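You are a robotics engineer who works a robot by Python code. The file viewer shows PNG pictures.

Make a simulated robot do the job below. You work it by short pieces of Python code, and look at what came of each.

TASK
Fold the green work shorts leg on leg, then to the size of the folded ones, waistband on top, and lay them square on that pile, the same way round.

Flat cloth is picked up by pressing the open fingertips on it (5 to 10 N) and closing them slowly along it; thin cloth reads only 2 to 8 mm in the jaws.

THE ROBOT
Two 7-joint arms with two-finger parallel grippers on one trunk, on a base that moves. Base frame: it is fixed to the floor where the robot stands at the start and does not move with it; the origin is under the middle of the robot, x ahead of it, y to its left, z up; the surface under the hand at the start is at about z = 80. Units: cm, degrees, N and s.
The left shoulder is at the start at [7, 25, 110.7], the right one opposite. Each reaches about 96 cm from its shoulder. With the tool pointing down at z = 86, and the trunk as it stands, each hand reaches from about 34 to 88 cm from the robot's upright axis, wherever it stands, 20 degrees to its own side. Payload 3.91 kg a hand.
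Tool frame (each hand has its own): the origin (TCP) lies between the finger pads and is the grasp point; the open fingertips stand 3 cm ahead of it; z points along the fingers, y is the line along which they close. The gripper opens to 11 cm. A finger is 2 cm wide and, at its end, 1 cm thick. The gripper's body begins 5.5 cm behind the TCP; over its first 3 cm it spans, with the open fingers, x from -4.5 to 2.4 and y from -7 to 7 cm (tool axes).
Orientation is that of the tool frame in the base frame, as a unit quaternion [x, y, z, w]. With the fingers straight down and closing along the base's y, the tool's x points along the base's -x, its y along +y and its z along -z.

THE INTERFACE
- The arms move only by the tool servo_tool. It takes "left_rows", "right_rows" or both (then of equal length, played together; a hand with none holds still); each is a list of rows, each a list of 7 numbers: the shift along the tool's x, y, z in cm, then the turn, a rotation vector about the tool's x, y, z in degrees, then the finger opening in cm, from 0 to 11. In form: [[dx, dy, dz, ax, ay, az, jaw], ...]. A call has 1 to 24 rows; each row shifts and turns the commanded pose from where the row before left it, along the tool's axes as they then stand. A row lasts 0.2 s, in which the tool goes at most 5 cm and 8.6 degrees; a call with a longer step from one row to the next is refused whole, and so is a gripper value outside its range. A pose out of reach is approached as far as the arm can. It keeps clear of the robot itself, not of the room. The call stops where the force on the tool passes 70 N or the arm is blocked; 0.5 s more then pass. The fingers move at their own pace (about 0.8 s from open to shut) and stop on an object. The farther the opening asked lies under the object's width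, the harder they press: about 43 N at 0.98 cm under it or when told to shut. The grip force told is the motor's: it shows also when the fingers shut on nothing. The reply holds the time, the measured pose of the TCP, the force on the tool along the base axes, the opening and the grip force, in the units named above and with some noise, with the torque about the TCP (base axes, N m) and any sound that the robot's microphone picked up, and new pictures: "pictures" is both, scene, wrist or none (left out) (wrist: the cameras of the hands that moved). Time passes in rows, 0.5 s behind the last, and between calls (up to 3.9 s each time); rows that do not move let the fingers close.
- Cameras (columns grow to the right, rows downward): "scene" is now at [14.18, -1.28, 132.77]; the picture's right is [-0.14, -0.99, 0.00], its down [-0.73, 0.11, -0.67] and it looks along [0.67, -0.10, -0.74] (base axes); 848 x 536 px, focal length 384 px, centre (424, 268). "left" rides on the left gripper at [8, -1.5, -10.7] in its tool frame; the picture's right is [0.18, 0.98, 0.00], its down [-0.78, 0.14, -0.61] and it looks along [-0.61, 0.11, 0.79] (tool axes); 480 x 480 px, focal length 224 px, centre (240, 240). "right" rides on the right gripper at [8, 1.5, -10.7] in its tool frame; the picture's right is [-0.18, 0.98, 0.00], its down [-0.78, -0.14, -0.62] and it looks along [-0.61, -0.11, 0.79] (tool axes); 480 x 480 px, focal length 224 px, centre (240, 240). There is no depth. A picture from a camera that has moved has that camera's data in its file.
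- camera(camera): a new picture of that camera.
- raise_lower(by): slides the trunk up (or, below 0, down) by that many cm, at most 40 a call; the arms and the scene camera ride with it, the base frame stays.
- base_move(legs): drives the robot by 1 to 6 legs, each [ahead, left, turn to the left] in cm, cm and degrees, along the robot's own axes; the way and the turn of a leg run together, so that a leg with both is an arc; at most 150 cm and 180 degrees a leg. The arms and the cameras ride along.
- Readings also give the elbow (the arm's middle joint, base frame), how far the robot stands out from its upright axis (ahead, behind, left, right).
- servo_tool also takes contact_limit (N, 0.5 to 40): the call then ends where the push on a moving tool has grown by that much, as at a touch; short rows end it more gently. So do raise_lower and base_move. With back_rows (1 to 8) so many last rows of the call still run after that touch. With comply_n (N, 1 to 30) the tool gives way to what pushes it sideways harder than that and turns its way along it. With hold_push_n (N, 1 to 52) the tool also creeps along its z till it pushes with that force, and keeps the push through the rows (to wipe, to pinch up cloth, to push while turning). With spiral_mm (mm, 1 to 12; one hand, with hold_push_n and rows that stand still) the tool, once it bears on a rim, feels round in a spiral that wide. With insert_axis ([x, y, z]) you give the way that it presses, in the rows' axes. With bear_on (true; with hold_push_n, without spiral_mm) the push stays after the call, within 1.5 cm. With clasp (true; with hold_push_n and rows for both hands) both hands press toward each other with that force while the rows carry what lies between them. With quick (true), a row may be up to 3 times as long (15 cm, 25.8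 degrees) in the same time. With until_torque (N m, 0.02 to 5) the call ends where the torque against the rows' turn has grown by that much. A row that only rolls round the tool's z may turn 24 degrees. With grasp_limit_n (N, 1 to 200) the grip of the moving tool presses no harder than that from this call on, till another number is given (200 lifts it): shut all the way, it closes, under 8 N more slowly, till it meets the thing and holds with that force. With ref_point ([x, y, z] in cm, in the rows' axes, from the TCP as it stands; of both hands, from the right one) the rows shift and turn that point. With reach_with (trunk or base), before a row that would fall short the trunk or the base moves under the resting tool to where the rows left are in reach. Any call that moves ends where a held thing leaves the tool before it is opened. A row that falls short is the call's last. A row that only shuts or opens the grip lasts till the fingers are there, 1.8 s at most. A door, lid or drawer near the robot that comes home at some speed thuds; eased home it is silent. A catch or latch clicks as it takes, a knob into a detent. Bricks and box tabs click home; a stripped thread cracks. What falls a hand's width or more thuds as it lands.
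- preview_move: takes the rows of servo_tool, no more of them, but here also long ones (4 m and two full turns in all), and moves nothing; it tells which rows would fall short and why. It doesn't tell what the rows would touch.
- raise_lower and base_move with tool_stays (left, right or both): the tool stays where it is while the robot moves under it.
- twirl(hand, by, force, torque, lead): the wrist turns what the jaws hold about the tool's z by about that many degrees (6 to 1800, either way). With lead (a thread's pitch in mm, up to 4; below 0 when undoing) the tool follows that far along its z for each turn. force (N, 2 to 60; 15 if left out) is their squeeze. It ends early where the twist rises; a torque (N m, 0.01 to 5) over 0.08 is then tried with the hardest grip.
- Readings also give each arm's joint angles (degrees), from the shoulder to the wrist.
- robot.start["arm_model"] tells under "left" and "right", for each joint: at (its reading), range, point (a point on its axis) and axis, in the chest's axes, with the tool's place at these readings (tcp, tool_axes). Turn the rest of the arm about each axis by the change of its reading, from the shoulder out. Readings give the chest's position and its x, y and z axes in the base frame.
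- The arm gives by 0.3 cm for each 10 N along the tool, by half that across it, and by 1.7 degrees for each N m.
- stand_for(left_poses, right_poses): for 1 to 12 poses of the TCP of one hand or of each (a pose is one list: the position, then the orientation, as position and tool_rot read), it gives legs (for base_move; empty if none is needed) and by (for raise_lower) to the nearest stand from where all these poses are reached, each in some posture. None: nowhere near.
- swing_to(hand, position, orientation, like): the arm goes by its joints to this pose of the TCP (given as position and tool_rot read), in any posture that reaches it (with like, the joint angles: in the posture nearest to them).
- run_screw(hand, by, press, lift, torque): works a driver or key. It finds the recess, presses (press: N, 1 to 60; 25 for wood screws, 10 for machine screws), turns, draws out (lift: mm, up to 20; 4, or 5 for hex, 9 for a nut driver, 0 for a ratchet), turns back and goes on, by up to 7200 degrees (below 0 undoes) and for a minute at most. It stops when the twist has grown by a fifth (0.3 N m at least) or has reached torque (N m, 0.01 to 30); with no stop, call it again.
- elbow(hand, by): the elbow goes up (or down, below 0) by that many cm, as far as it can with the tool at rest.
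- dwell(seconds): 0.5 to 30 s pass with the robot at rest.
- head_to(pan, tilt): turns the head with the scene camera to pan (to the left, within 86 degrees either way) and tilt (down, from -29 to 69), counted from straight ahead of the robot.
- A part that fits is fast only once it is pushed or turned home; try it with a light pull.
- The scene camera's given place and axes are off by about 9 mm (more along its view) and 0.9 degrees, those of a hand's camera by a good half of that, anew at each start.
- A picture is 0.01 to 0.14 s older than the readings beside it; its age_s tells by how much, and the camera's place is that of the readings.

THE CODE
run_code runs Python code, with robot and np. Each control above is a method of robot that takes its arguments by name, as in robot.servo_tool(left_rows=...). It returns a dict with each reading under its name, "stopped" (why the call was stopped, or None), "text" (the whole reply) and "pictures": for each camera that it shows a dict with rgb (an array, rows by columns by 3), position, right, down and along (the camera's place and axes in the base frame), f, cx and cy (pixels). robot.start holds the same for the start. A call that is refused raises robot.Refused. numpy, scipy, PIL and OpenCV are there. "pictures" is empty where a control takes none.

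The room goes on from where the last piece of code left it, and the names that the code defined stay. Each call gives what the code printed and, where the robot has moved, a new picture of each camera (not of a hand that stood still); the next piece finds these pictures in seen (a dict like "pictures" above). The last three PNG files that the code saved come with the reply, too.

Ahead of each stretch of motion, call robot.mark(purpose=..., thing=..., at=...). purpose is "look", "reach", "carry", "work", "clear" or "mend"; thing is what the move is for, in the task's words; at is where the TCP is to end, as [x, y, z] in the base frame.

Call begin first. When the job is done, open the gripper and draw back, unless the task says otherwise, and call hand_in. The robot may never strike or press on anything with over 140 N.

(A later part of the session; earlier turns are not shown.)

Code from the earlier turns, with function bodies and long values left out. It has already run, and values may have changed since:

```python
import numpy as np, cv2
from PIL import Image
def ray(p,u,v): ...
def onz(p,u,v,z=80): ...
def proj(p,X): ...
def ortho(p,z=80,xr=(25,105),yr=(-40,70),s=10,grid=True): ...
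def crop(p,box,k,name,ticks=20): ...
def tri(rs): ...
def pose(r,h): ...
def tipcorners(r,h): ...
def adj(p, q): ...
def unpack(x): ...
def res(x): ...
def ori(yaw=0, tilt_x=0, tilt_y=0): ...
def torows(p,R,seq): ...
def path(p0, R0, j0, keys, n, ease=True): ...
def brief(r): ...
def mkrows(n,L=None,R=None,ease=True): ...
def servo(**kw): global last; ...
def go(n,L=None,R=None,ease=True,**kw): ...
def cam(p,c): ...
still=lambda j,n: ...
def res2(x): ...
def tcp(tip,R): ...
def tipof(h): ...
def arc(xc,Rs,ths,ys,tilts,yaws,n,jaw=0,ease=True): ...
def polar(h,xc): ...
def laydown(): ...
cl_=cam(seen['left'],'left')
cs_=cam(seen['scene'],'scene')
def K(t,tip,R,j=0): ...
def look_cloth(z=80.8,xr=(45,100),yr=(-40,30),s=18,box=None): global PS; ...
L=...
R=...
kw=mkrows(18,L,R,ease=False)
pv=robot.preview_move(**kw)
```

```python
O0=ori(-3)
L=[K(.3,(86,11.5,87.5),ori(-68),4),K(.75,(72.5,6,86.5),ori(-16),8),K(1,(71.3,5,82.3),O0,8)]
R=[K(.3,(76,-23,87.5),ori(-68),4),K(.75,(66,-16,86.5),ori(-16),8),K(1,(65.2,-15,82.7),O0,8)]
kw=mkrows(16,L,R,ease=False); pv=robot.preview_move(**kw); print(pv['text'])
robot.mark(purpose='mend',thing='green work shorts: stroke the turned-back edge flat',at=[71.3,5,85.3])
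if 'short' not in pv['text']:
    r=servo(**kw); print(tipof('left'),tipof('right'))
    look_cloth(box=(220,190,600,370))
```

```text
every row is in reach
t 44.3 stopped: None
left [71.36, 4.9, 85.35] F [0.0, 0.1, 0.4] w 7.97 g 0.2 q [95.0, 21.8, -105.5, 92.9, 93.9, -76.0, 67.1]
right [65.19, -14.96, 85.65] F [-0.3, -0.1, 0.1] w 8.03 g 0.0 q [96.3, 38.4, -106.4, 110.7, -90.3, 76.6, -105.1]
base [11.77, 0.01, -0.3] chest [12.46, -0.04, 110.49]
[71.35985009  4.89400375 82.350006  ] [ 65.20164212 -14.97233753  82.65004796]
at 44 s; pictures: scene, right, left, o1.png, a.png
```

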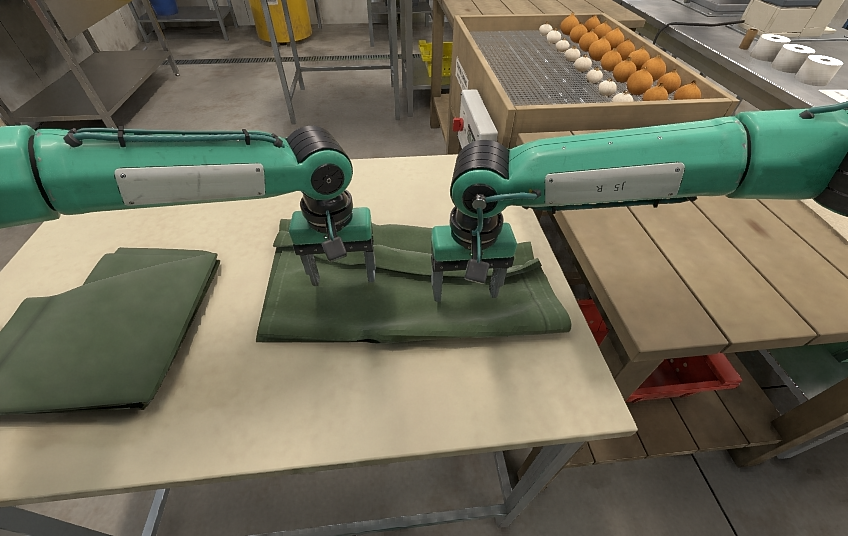

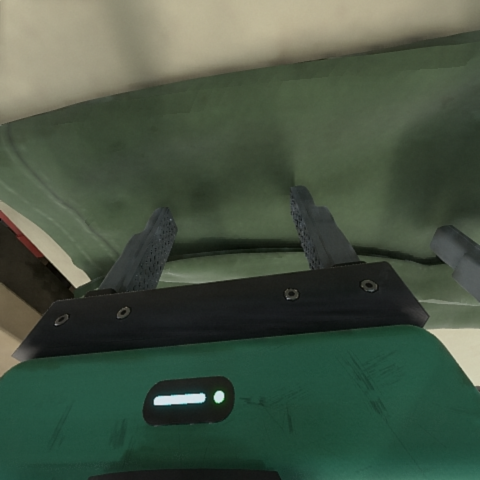

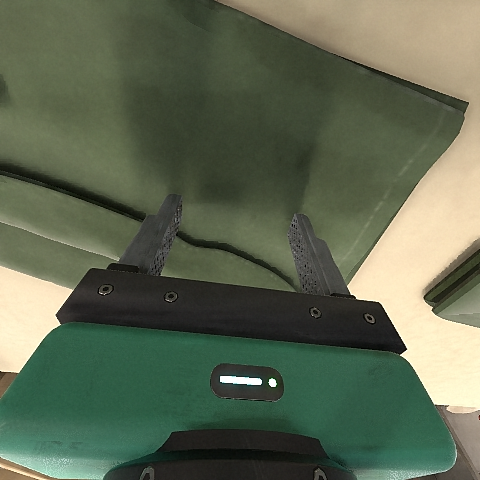

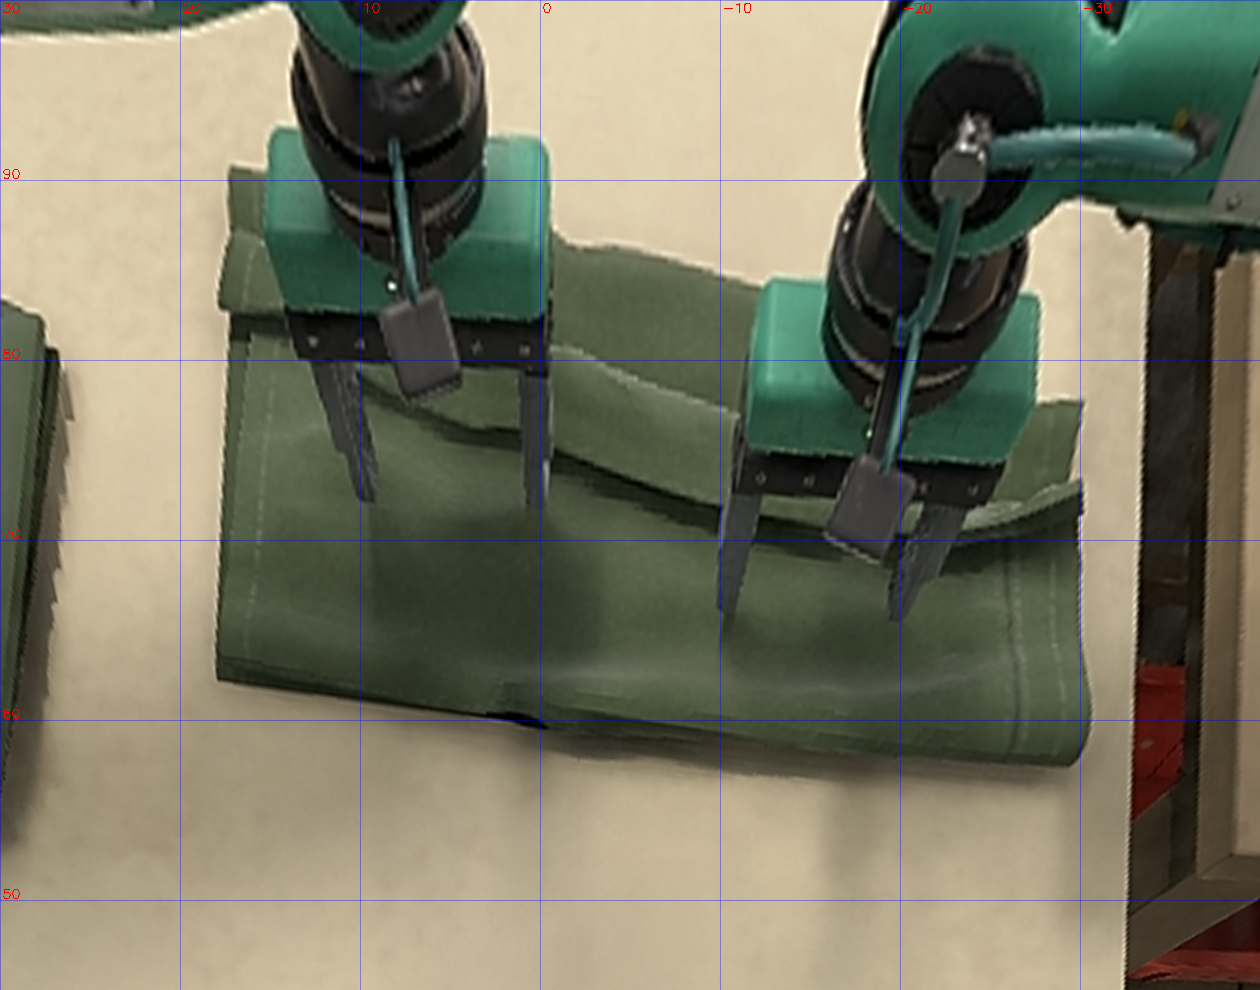

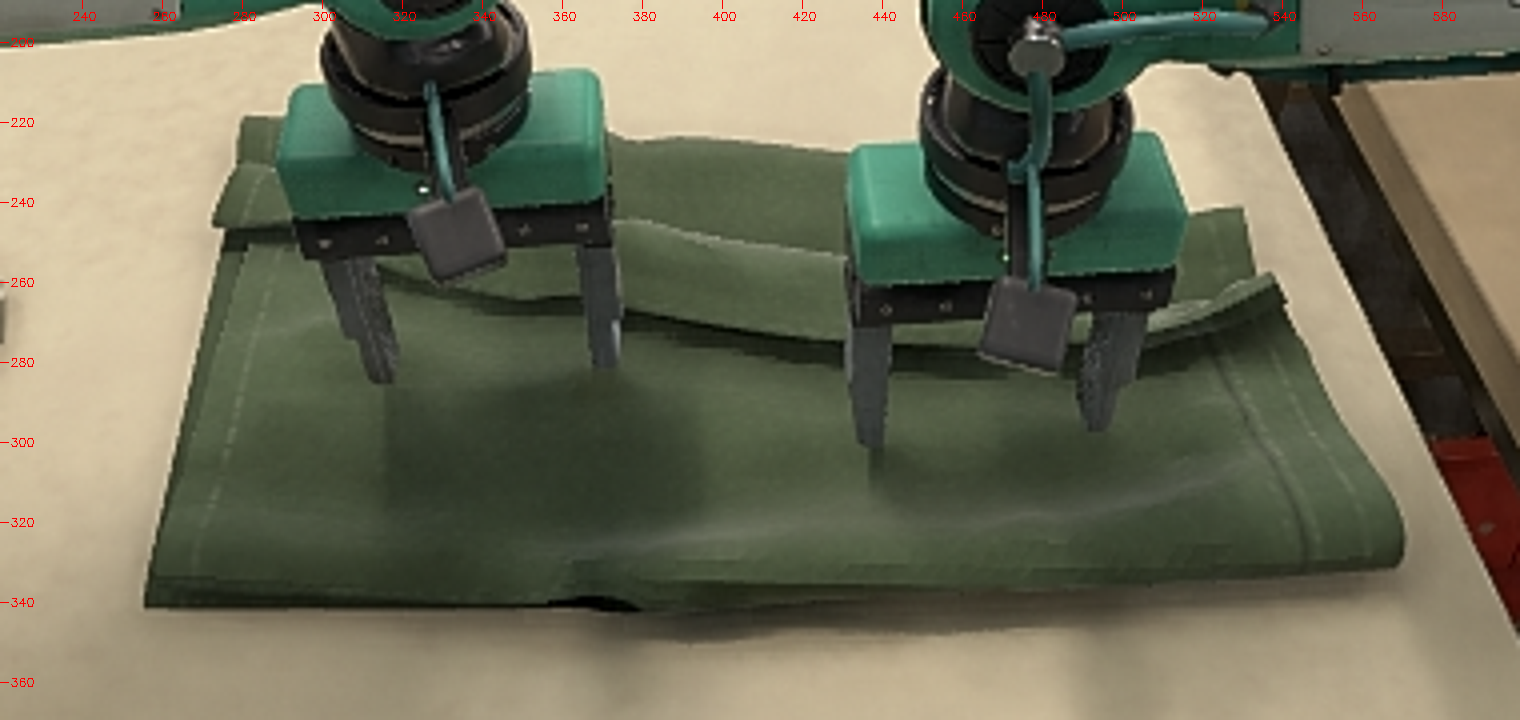

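```python
L=[K(.25,(74,5,81.2),O0,8),K(1,(84,5,81.2),O0,8)]
R=[K(.25,(67.8,-15,81.4),O0,8),K(1,(78,-15.5,81.2),O0,8)]
robot.mark(purpose='mend',thing='green work shorts: stroke the turned-back edge flat',at=[89,5,84.3])
r=go(10,L,R,ease=False,contact_limit=6); print(tipof('left'),tipof('right'))
look_cloth(box=(220,190,600,370))
```

```text
t 50.5 stopped: None
left [84.05, 5.04, 84.2] F [0.0, -0.1, 0.2] w 7.97 g 0.0 q [90.3, 12.1, -103.0, 62.5, 96.0, -78.4, 46.8]
right [78.04, -15.39, 84.18] F [-0.1, -0.3, 0.3] w 8.03 g 0.1 q [92.5, 29.8, -104.9, 84.4, -86.9, 76.7, -123.2]
base [11.77, 0.01, -0.3] chest [12.54, -0.05, 110.84]
[84.05599594  5.03984411 81.200006  ] [ 78.04556474 -15.40813337  81.18005996]
at 51 s; pictures: scene, right, left, o1.png, a.png
```

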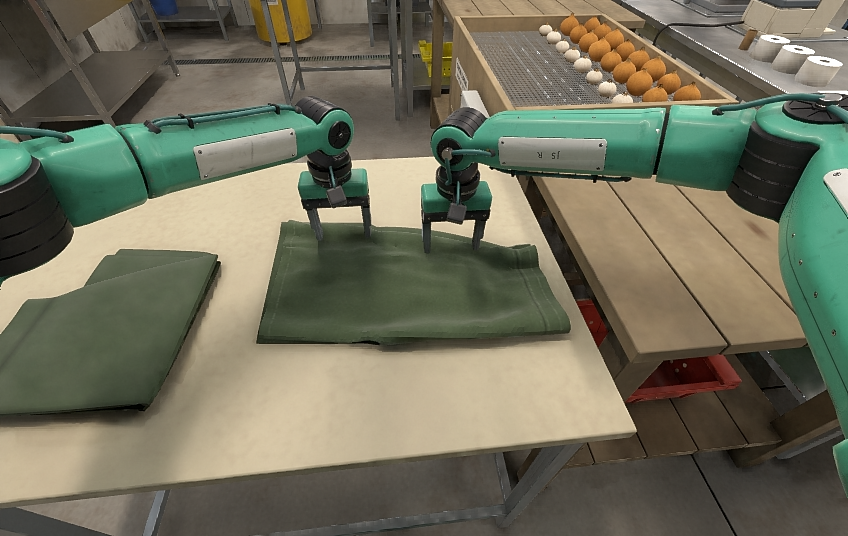

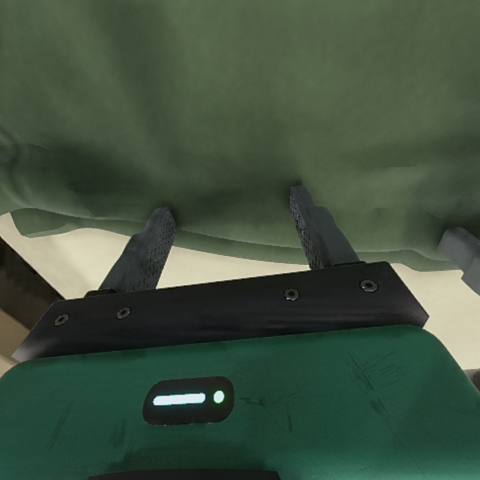

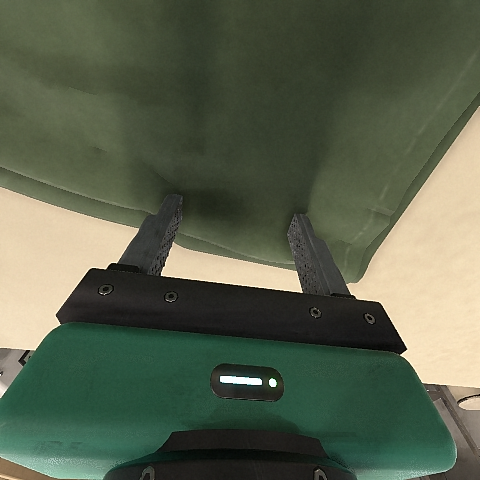

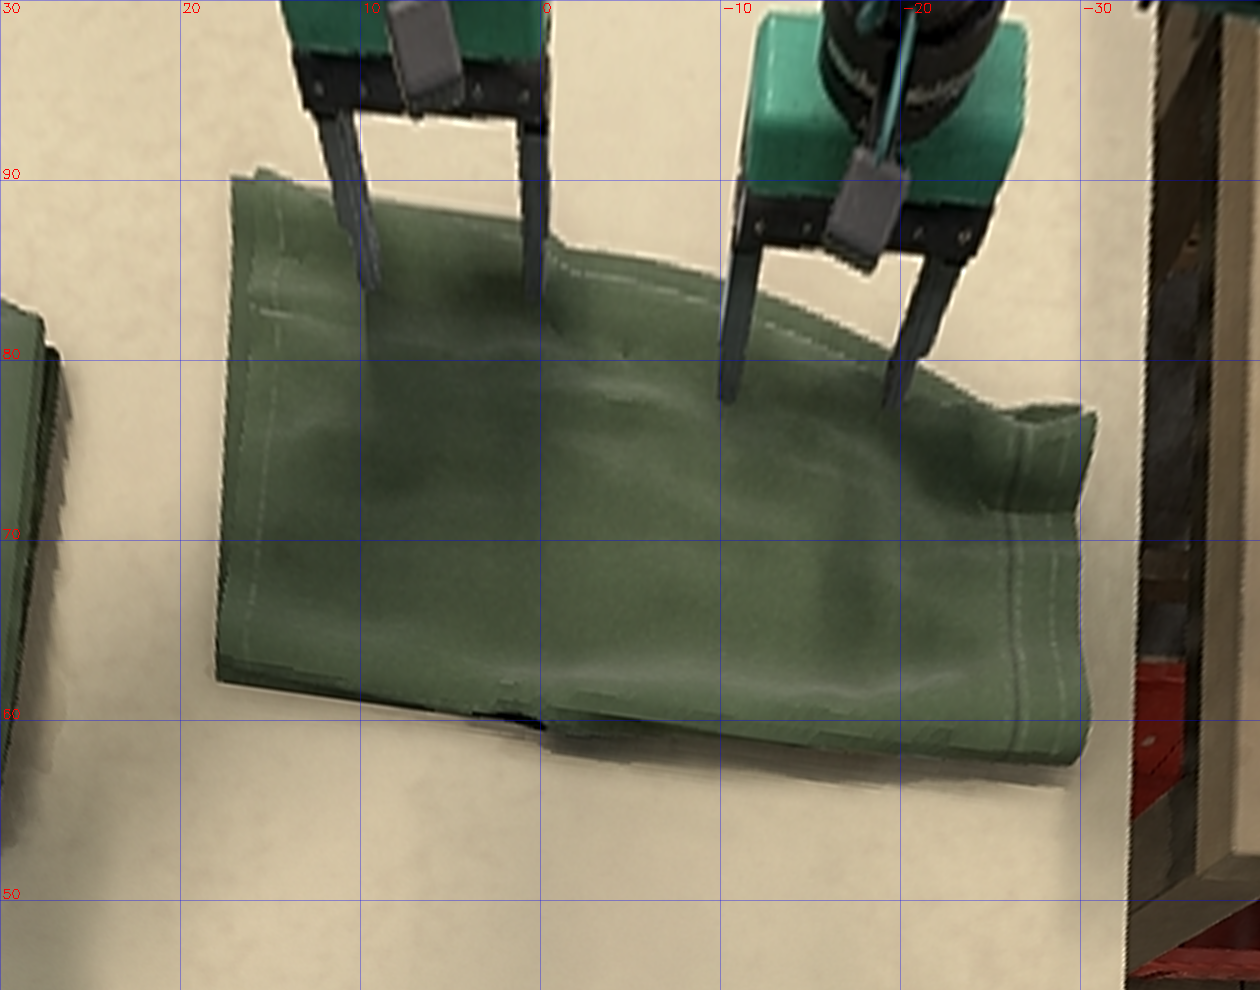

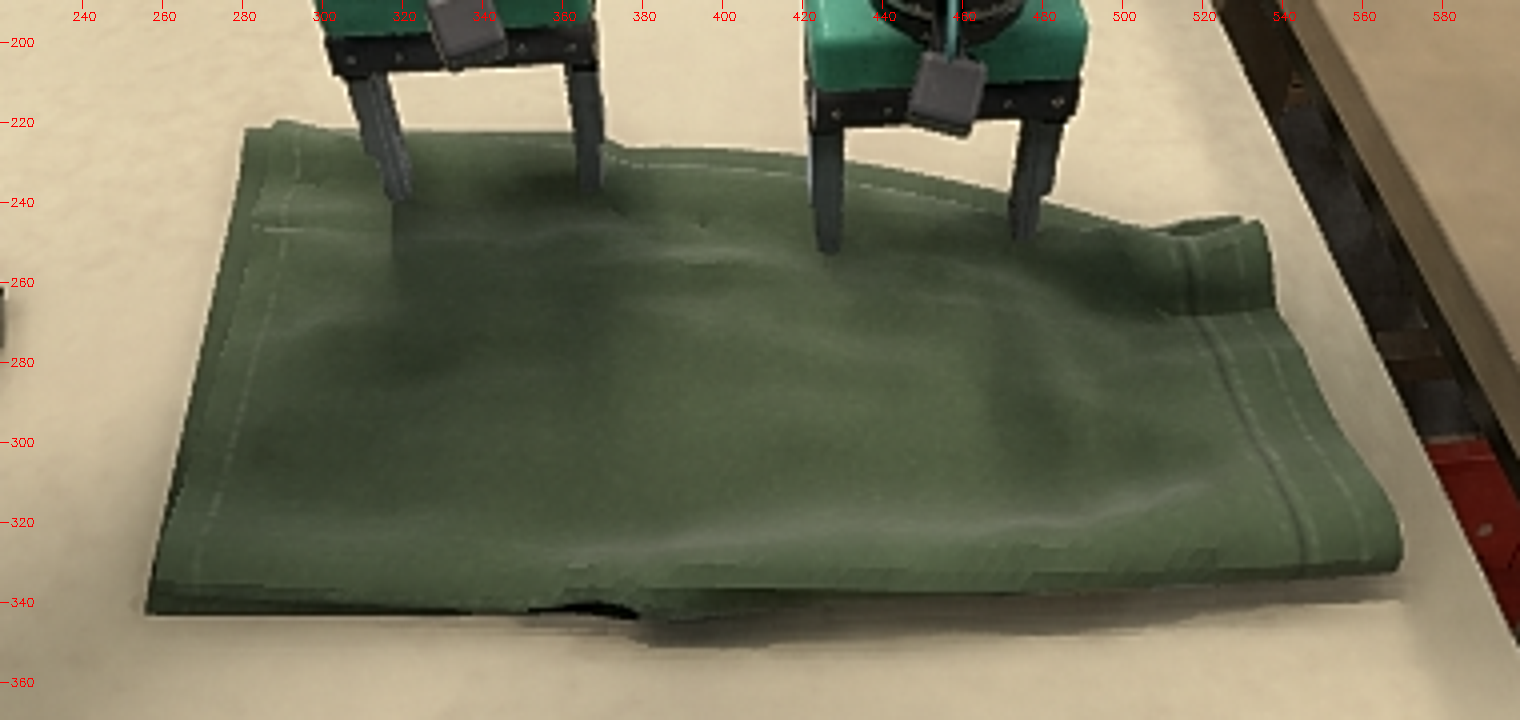

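```python
O2=ori(-2)
L=[K(.15,(86.5,5,81.4),O0,8),K(.35,(86,1.5,86.5),O0,7.5),K(.8,(70.5,-22.5,87),O2,6),K(1,(68.3,-26,84.0),O2,6)]
R=[K(.15,(80.5,-16,81.4),O0,8),K(.35,(83,-21,87),O0,8),K(.8,(85,-40,92),O0,8),K(1,(85,-42,92.5),O0,8)]
kw=mkrows(20,L,R,ease=False); pv=robot.preview_move(**kw); print(pv['text'])
robot.mark(purpose='reach',thing='waistband of the green work shorts',at=[68.3,-26,87])
if 'short' not in pv['text']:
    r=servo(**kw); print(tipof('left'),tipof('right'))
    look_cloth(box=(220,190,600,370))
    PL=robot.camera(camera='left')['pictures']['left']
    Image.fromarray(ortho(cam(PL,'left'),z=80.8,xr=(52,82),yr=(-38,-8),s=25)).save('c.png')
```

```text
every row is in reach
t 55.1 stopped: None
left [68.25, -26.02, 87.0] F [0.0, 0.1, 0.2] w 5.97 g 0.0 q [92.2, -21.2, -101.9, 53.4, 99.1, -81.1, 71.3]
right [84.99, -42.13, 95.3] F [-0.1, -0.1, 0.1] w 8.03 g 0.1 q [99.5, 44.1, -101.6, 62.7, -81.5, 88.7, -159.0]
base [11.77, 0.01, -0.3] chest [12.48, -0.27, 110.71]
[ 68.24425456 -26.00787941  84.00002999] [ 84.97249907 -42.1115278   92.30010792]
at 55 s; pictures: scene, right, left, o1.png, a.png, c.png
```

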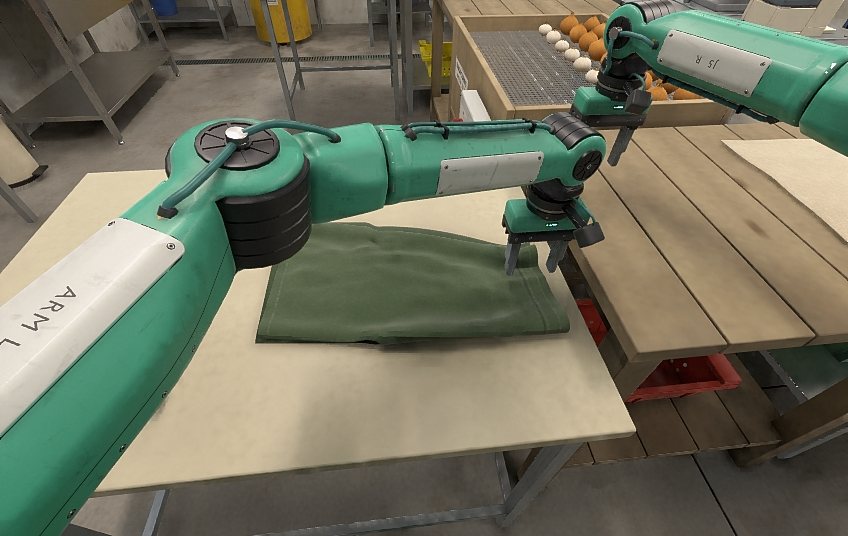

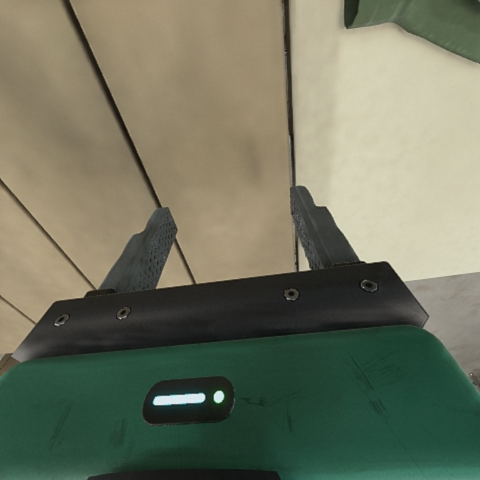

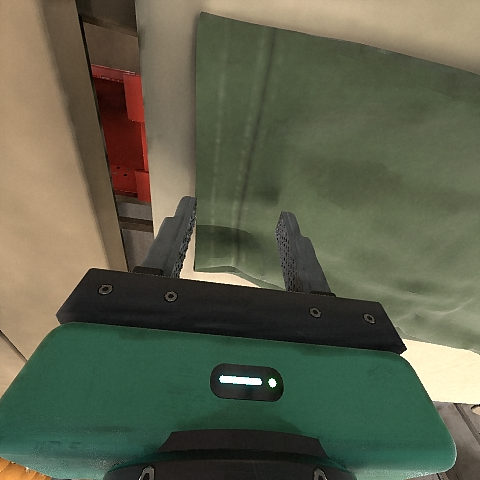

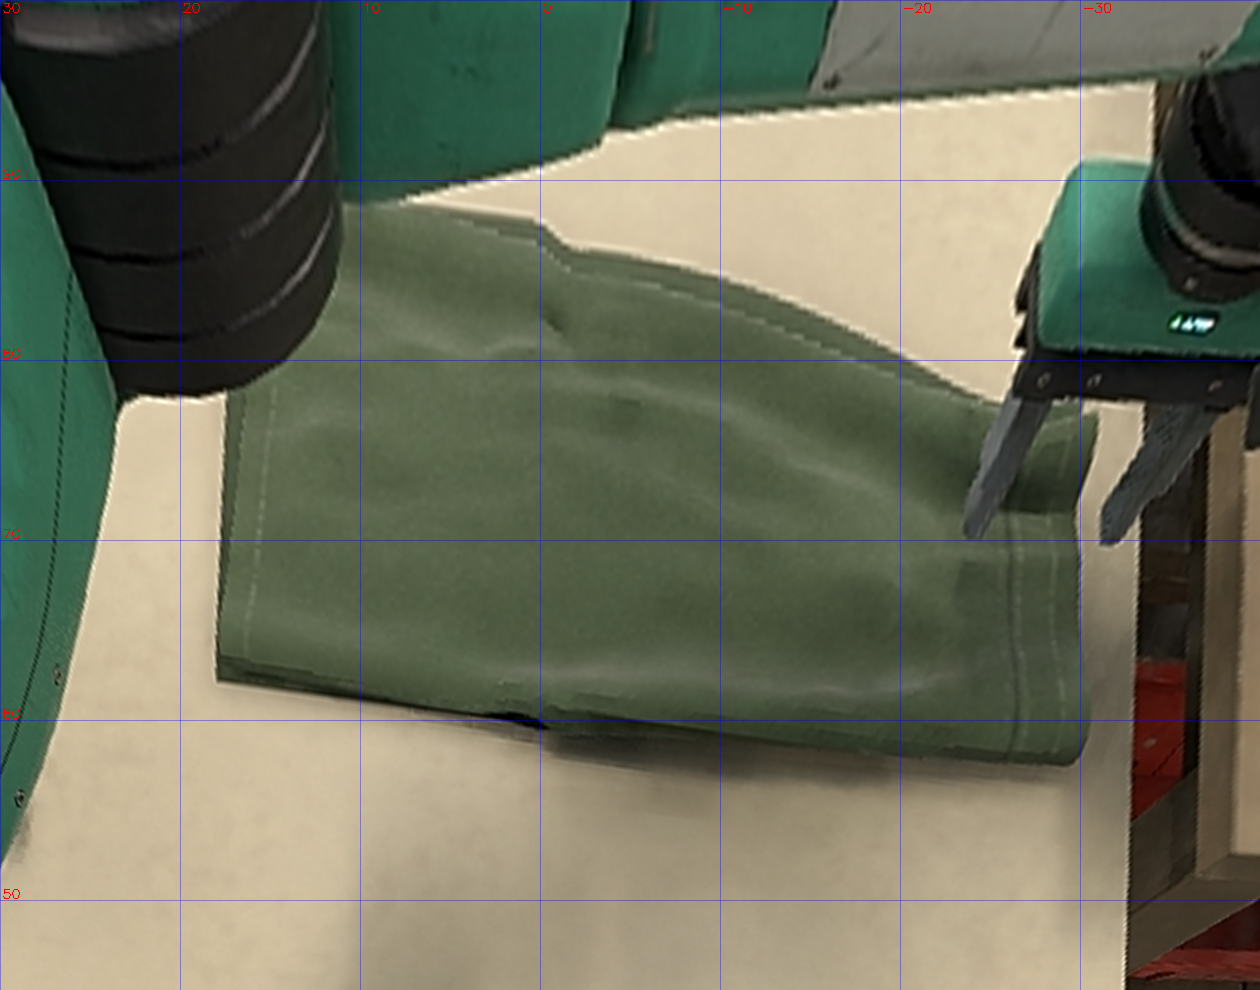

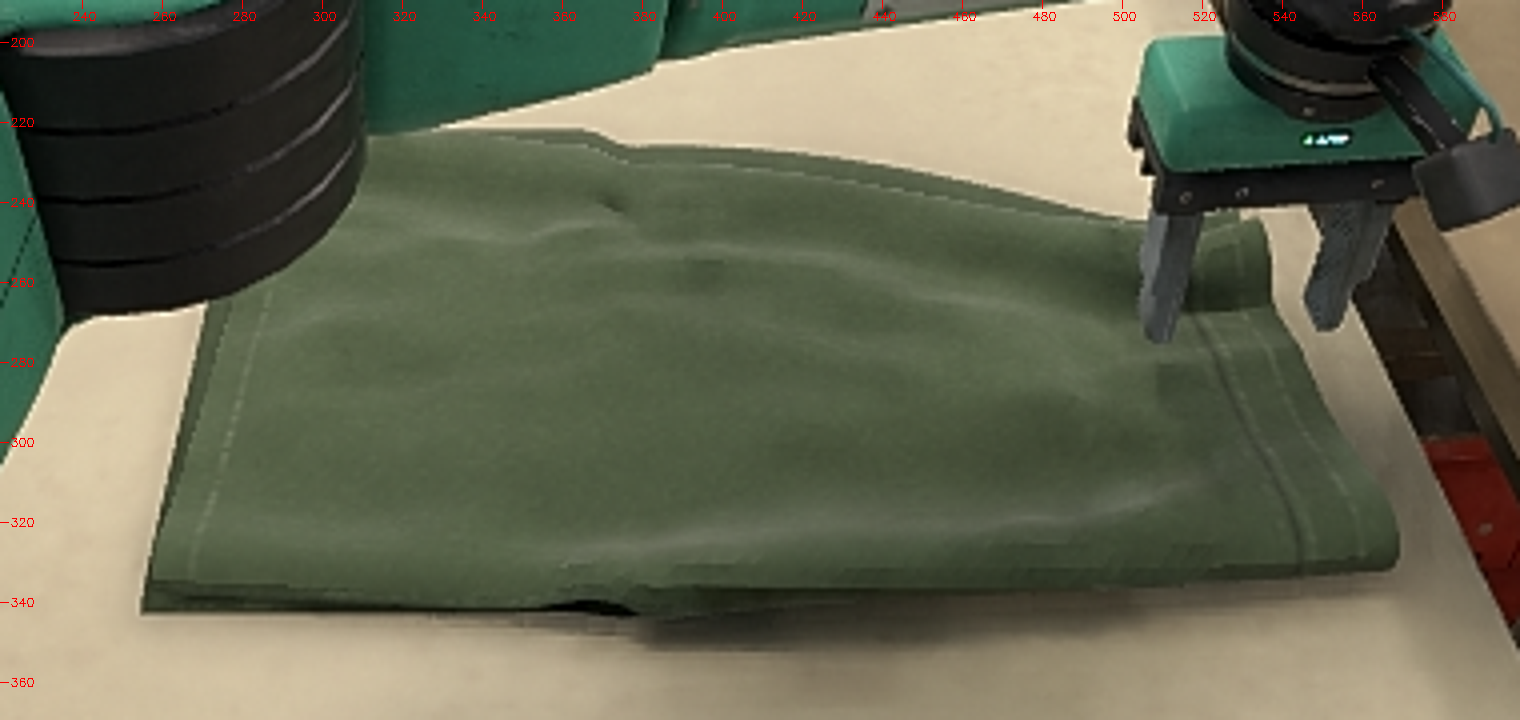

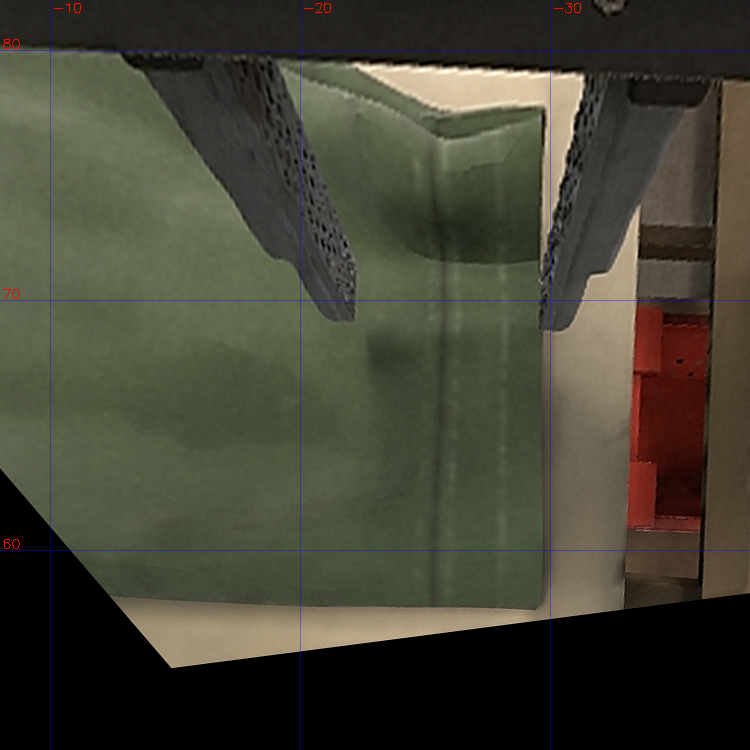

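```python
robot.mark(purpose='reach',thing='waistband of the green work shorts',at=[68.8,-25.1,83.5])
r=go(3,L=[K(1,(68.8,-25.1,81.5),O2,6)],contact_limit=6)
cl=[[0,0,0,0,0,0,float(j)] for j in np.linspace(6,0,13)[1:]]
r=servo(left_rows=still(6,7)+cl+still(0,2),hold_push_n=8)
look_cloth(box=(220,190,600,370))
PL=robot.camera(camera='left')['pictures']['left']; crop(PL,(120,40,380,290),5,'c.png')
```

```text
t 56.7 stopped: None
left [68.86, -25.04, 84.53] F [-0.1, -0.1, 0.1] w 5.97 g 0.1 q [89.9, -19.9, -102.8, 53.9, 97.5, -79.3, 71.2]
right [84.99, -42.14, 95.3] F [-0.1, 0.0, 0.2] w 8.03 g 0.1 q [99.5, 44.1, -101.6, 62.7, -81.5, 88.7, -159.0]
base [11.77, 0.01, -0.3] chest [12.48, -0.27, 110.71]
t 66.5 stopped: None
left [68.83, -25.06, 83.23] F [-0.6, 1.1, 8.0] w 0.8 g 8.5 q [88.5, -20.2, -103.2, 53.2, 96.3, -78.8, 71.2]
right [84.96, -42.12, 95.34] F [-0.2, 0.0, -0.1] w 8.03 g 0.1 q [99.4, 44.0, -101.6, 62.5, -81.5, 88.7, -159.1]
base [11.77, 0.01, -0.3] chest [12.41, -0.21, 110.72]
at 69 s; pictures: scene, left, o1.png, a.png, c.png
```

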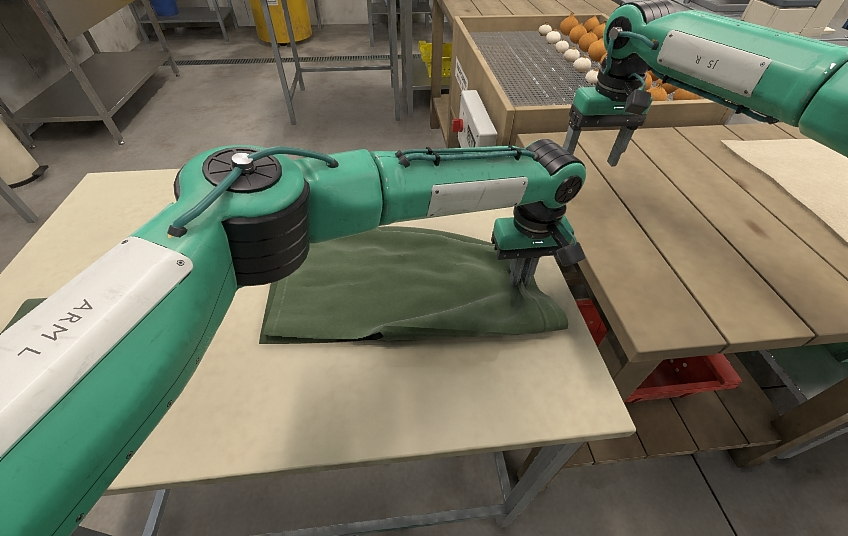

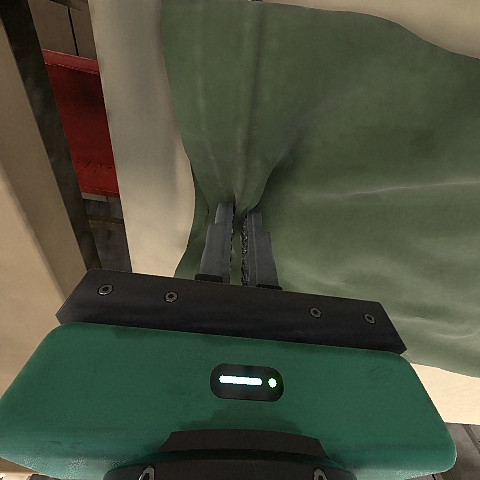

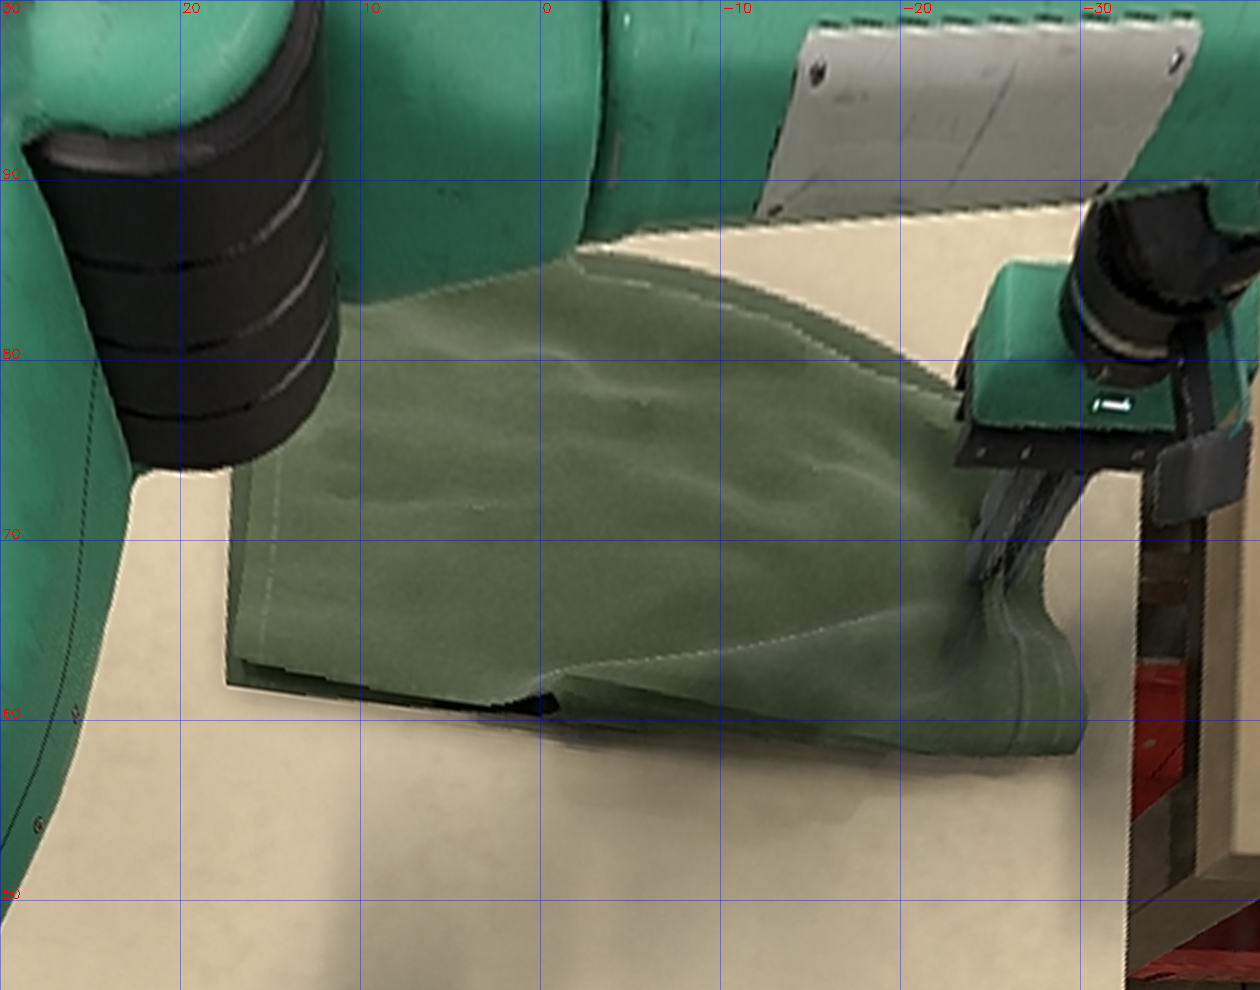

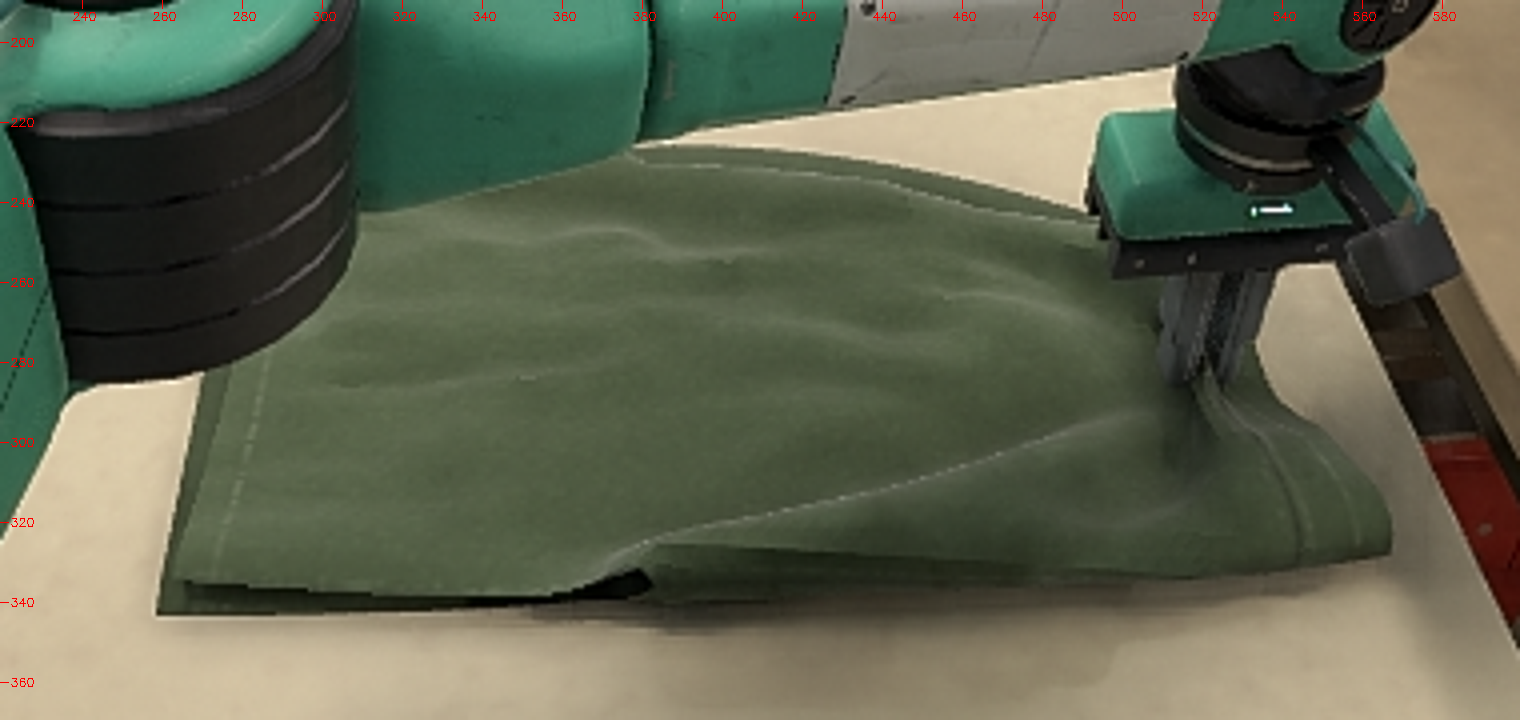

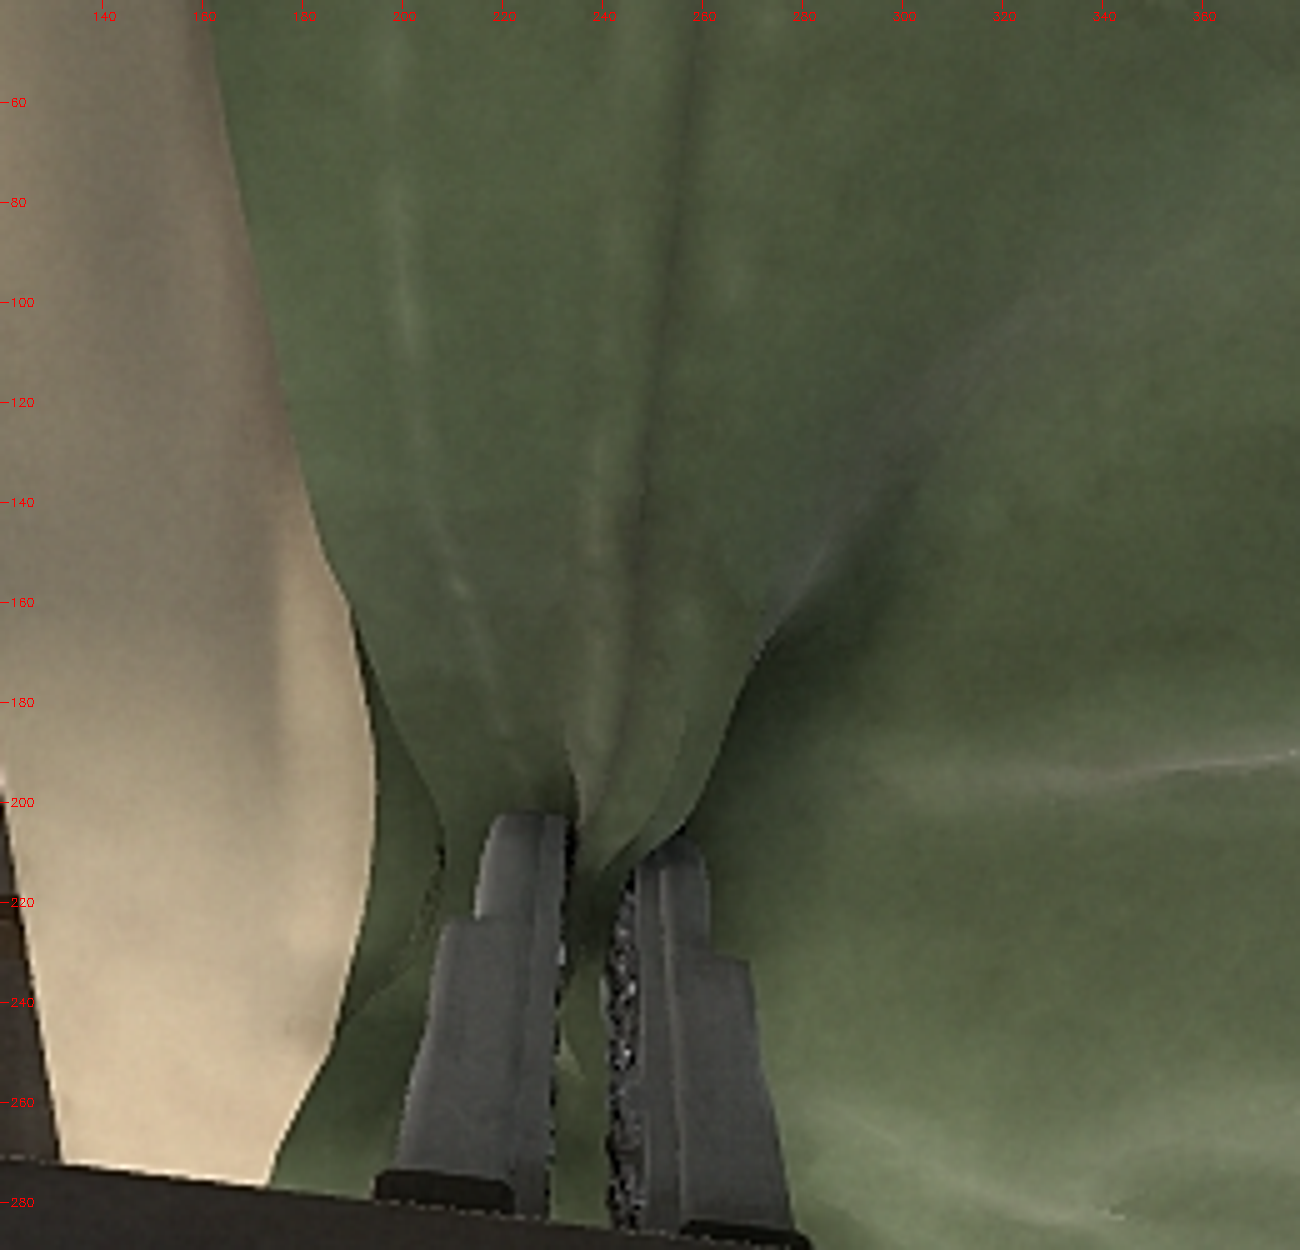

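```python
robot.mark(purpose='work',thing='green work shorts: fold the waistband over the legs',at=[68.8,-20.8,93])
r=go(9,L=[K(.2,(68.8,-25.05,80.6),O2,0),K(.6,(68.8,-23.8,85),O2,0),K(1,(68.8,-20.8,90),O2,0)])
look_cloth(box=(220,170,620,370))
PR=robot.camera(camera='right')['pictures']['right']; Image.fromarray(PR['rgb']).save('c.png')
```

```text
t 71.7 stopped: None
left [68.86, -20.83, 92.58] F [0.1, 0.0, -0.6] w 0.4 g 42.3 q [97.2, -12.2, -98.2, 64.6, 100.3, -84.2, 74.2]
right [84.99, -42.15, 95.3] F [-0.3, 0.1, 0.0] w 8.03 g 0.0 q [99.5, 44.1, -101.6, 62.7, -81.5, 88.7, -159.1]
base [11.76, 0.01, -0.3] chest [12.49, -0.23, 110.68]
at 72 s; pictures: scene, left, o1.png, a.png, c.png
```

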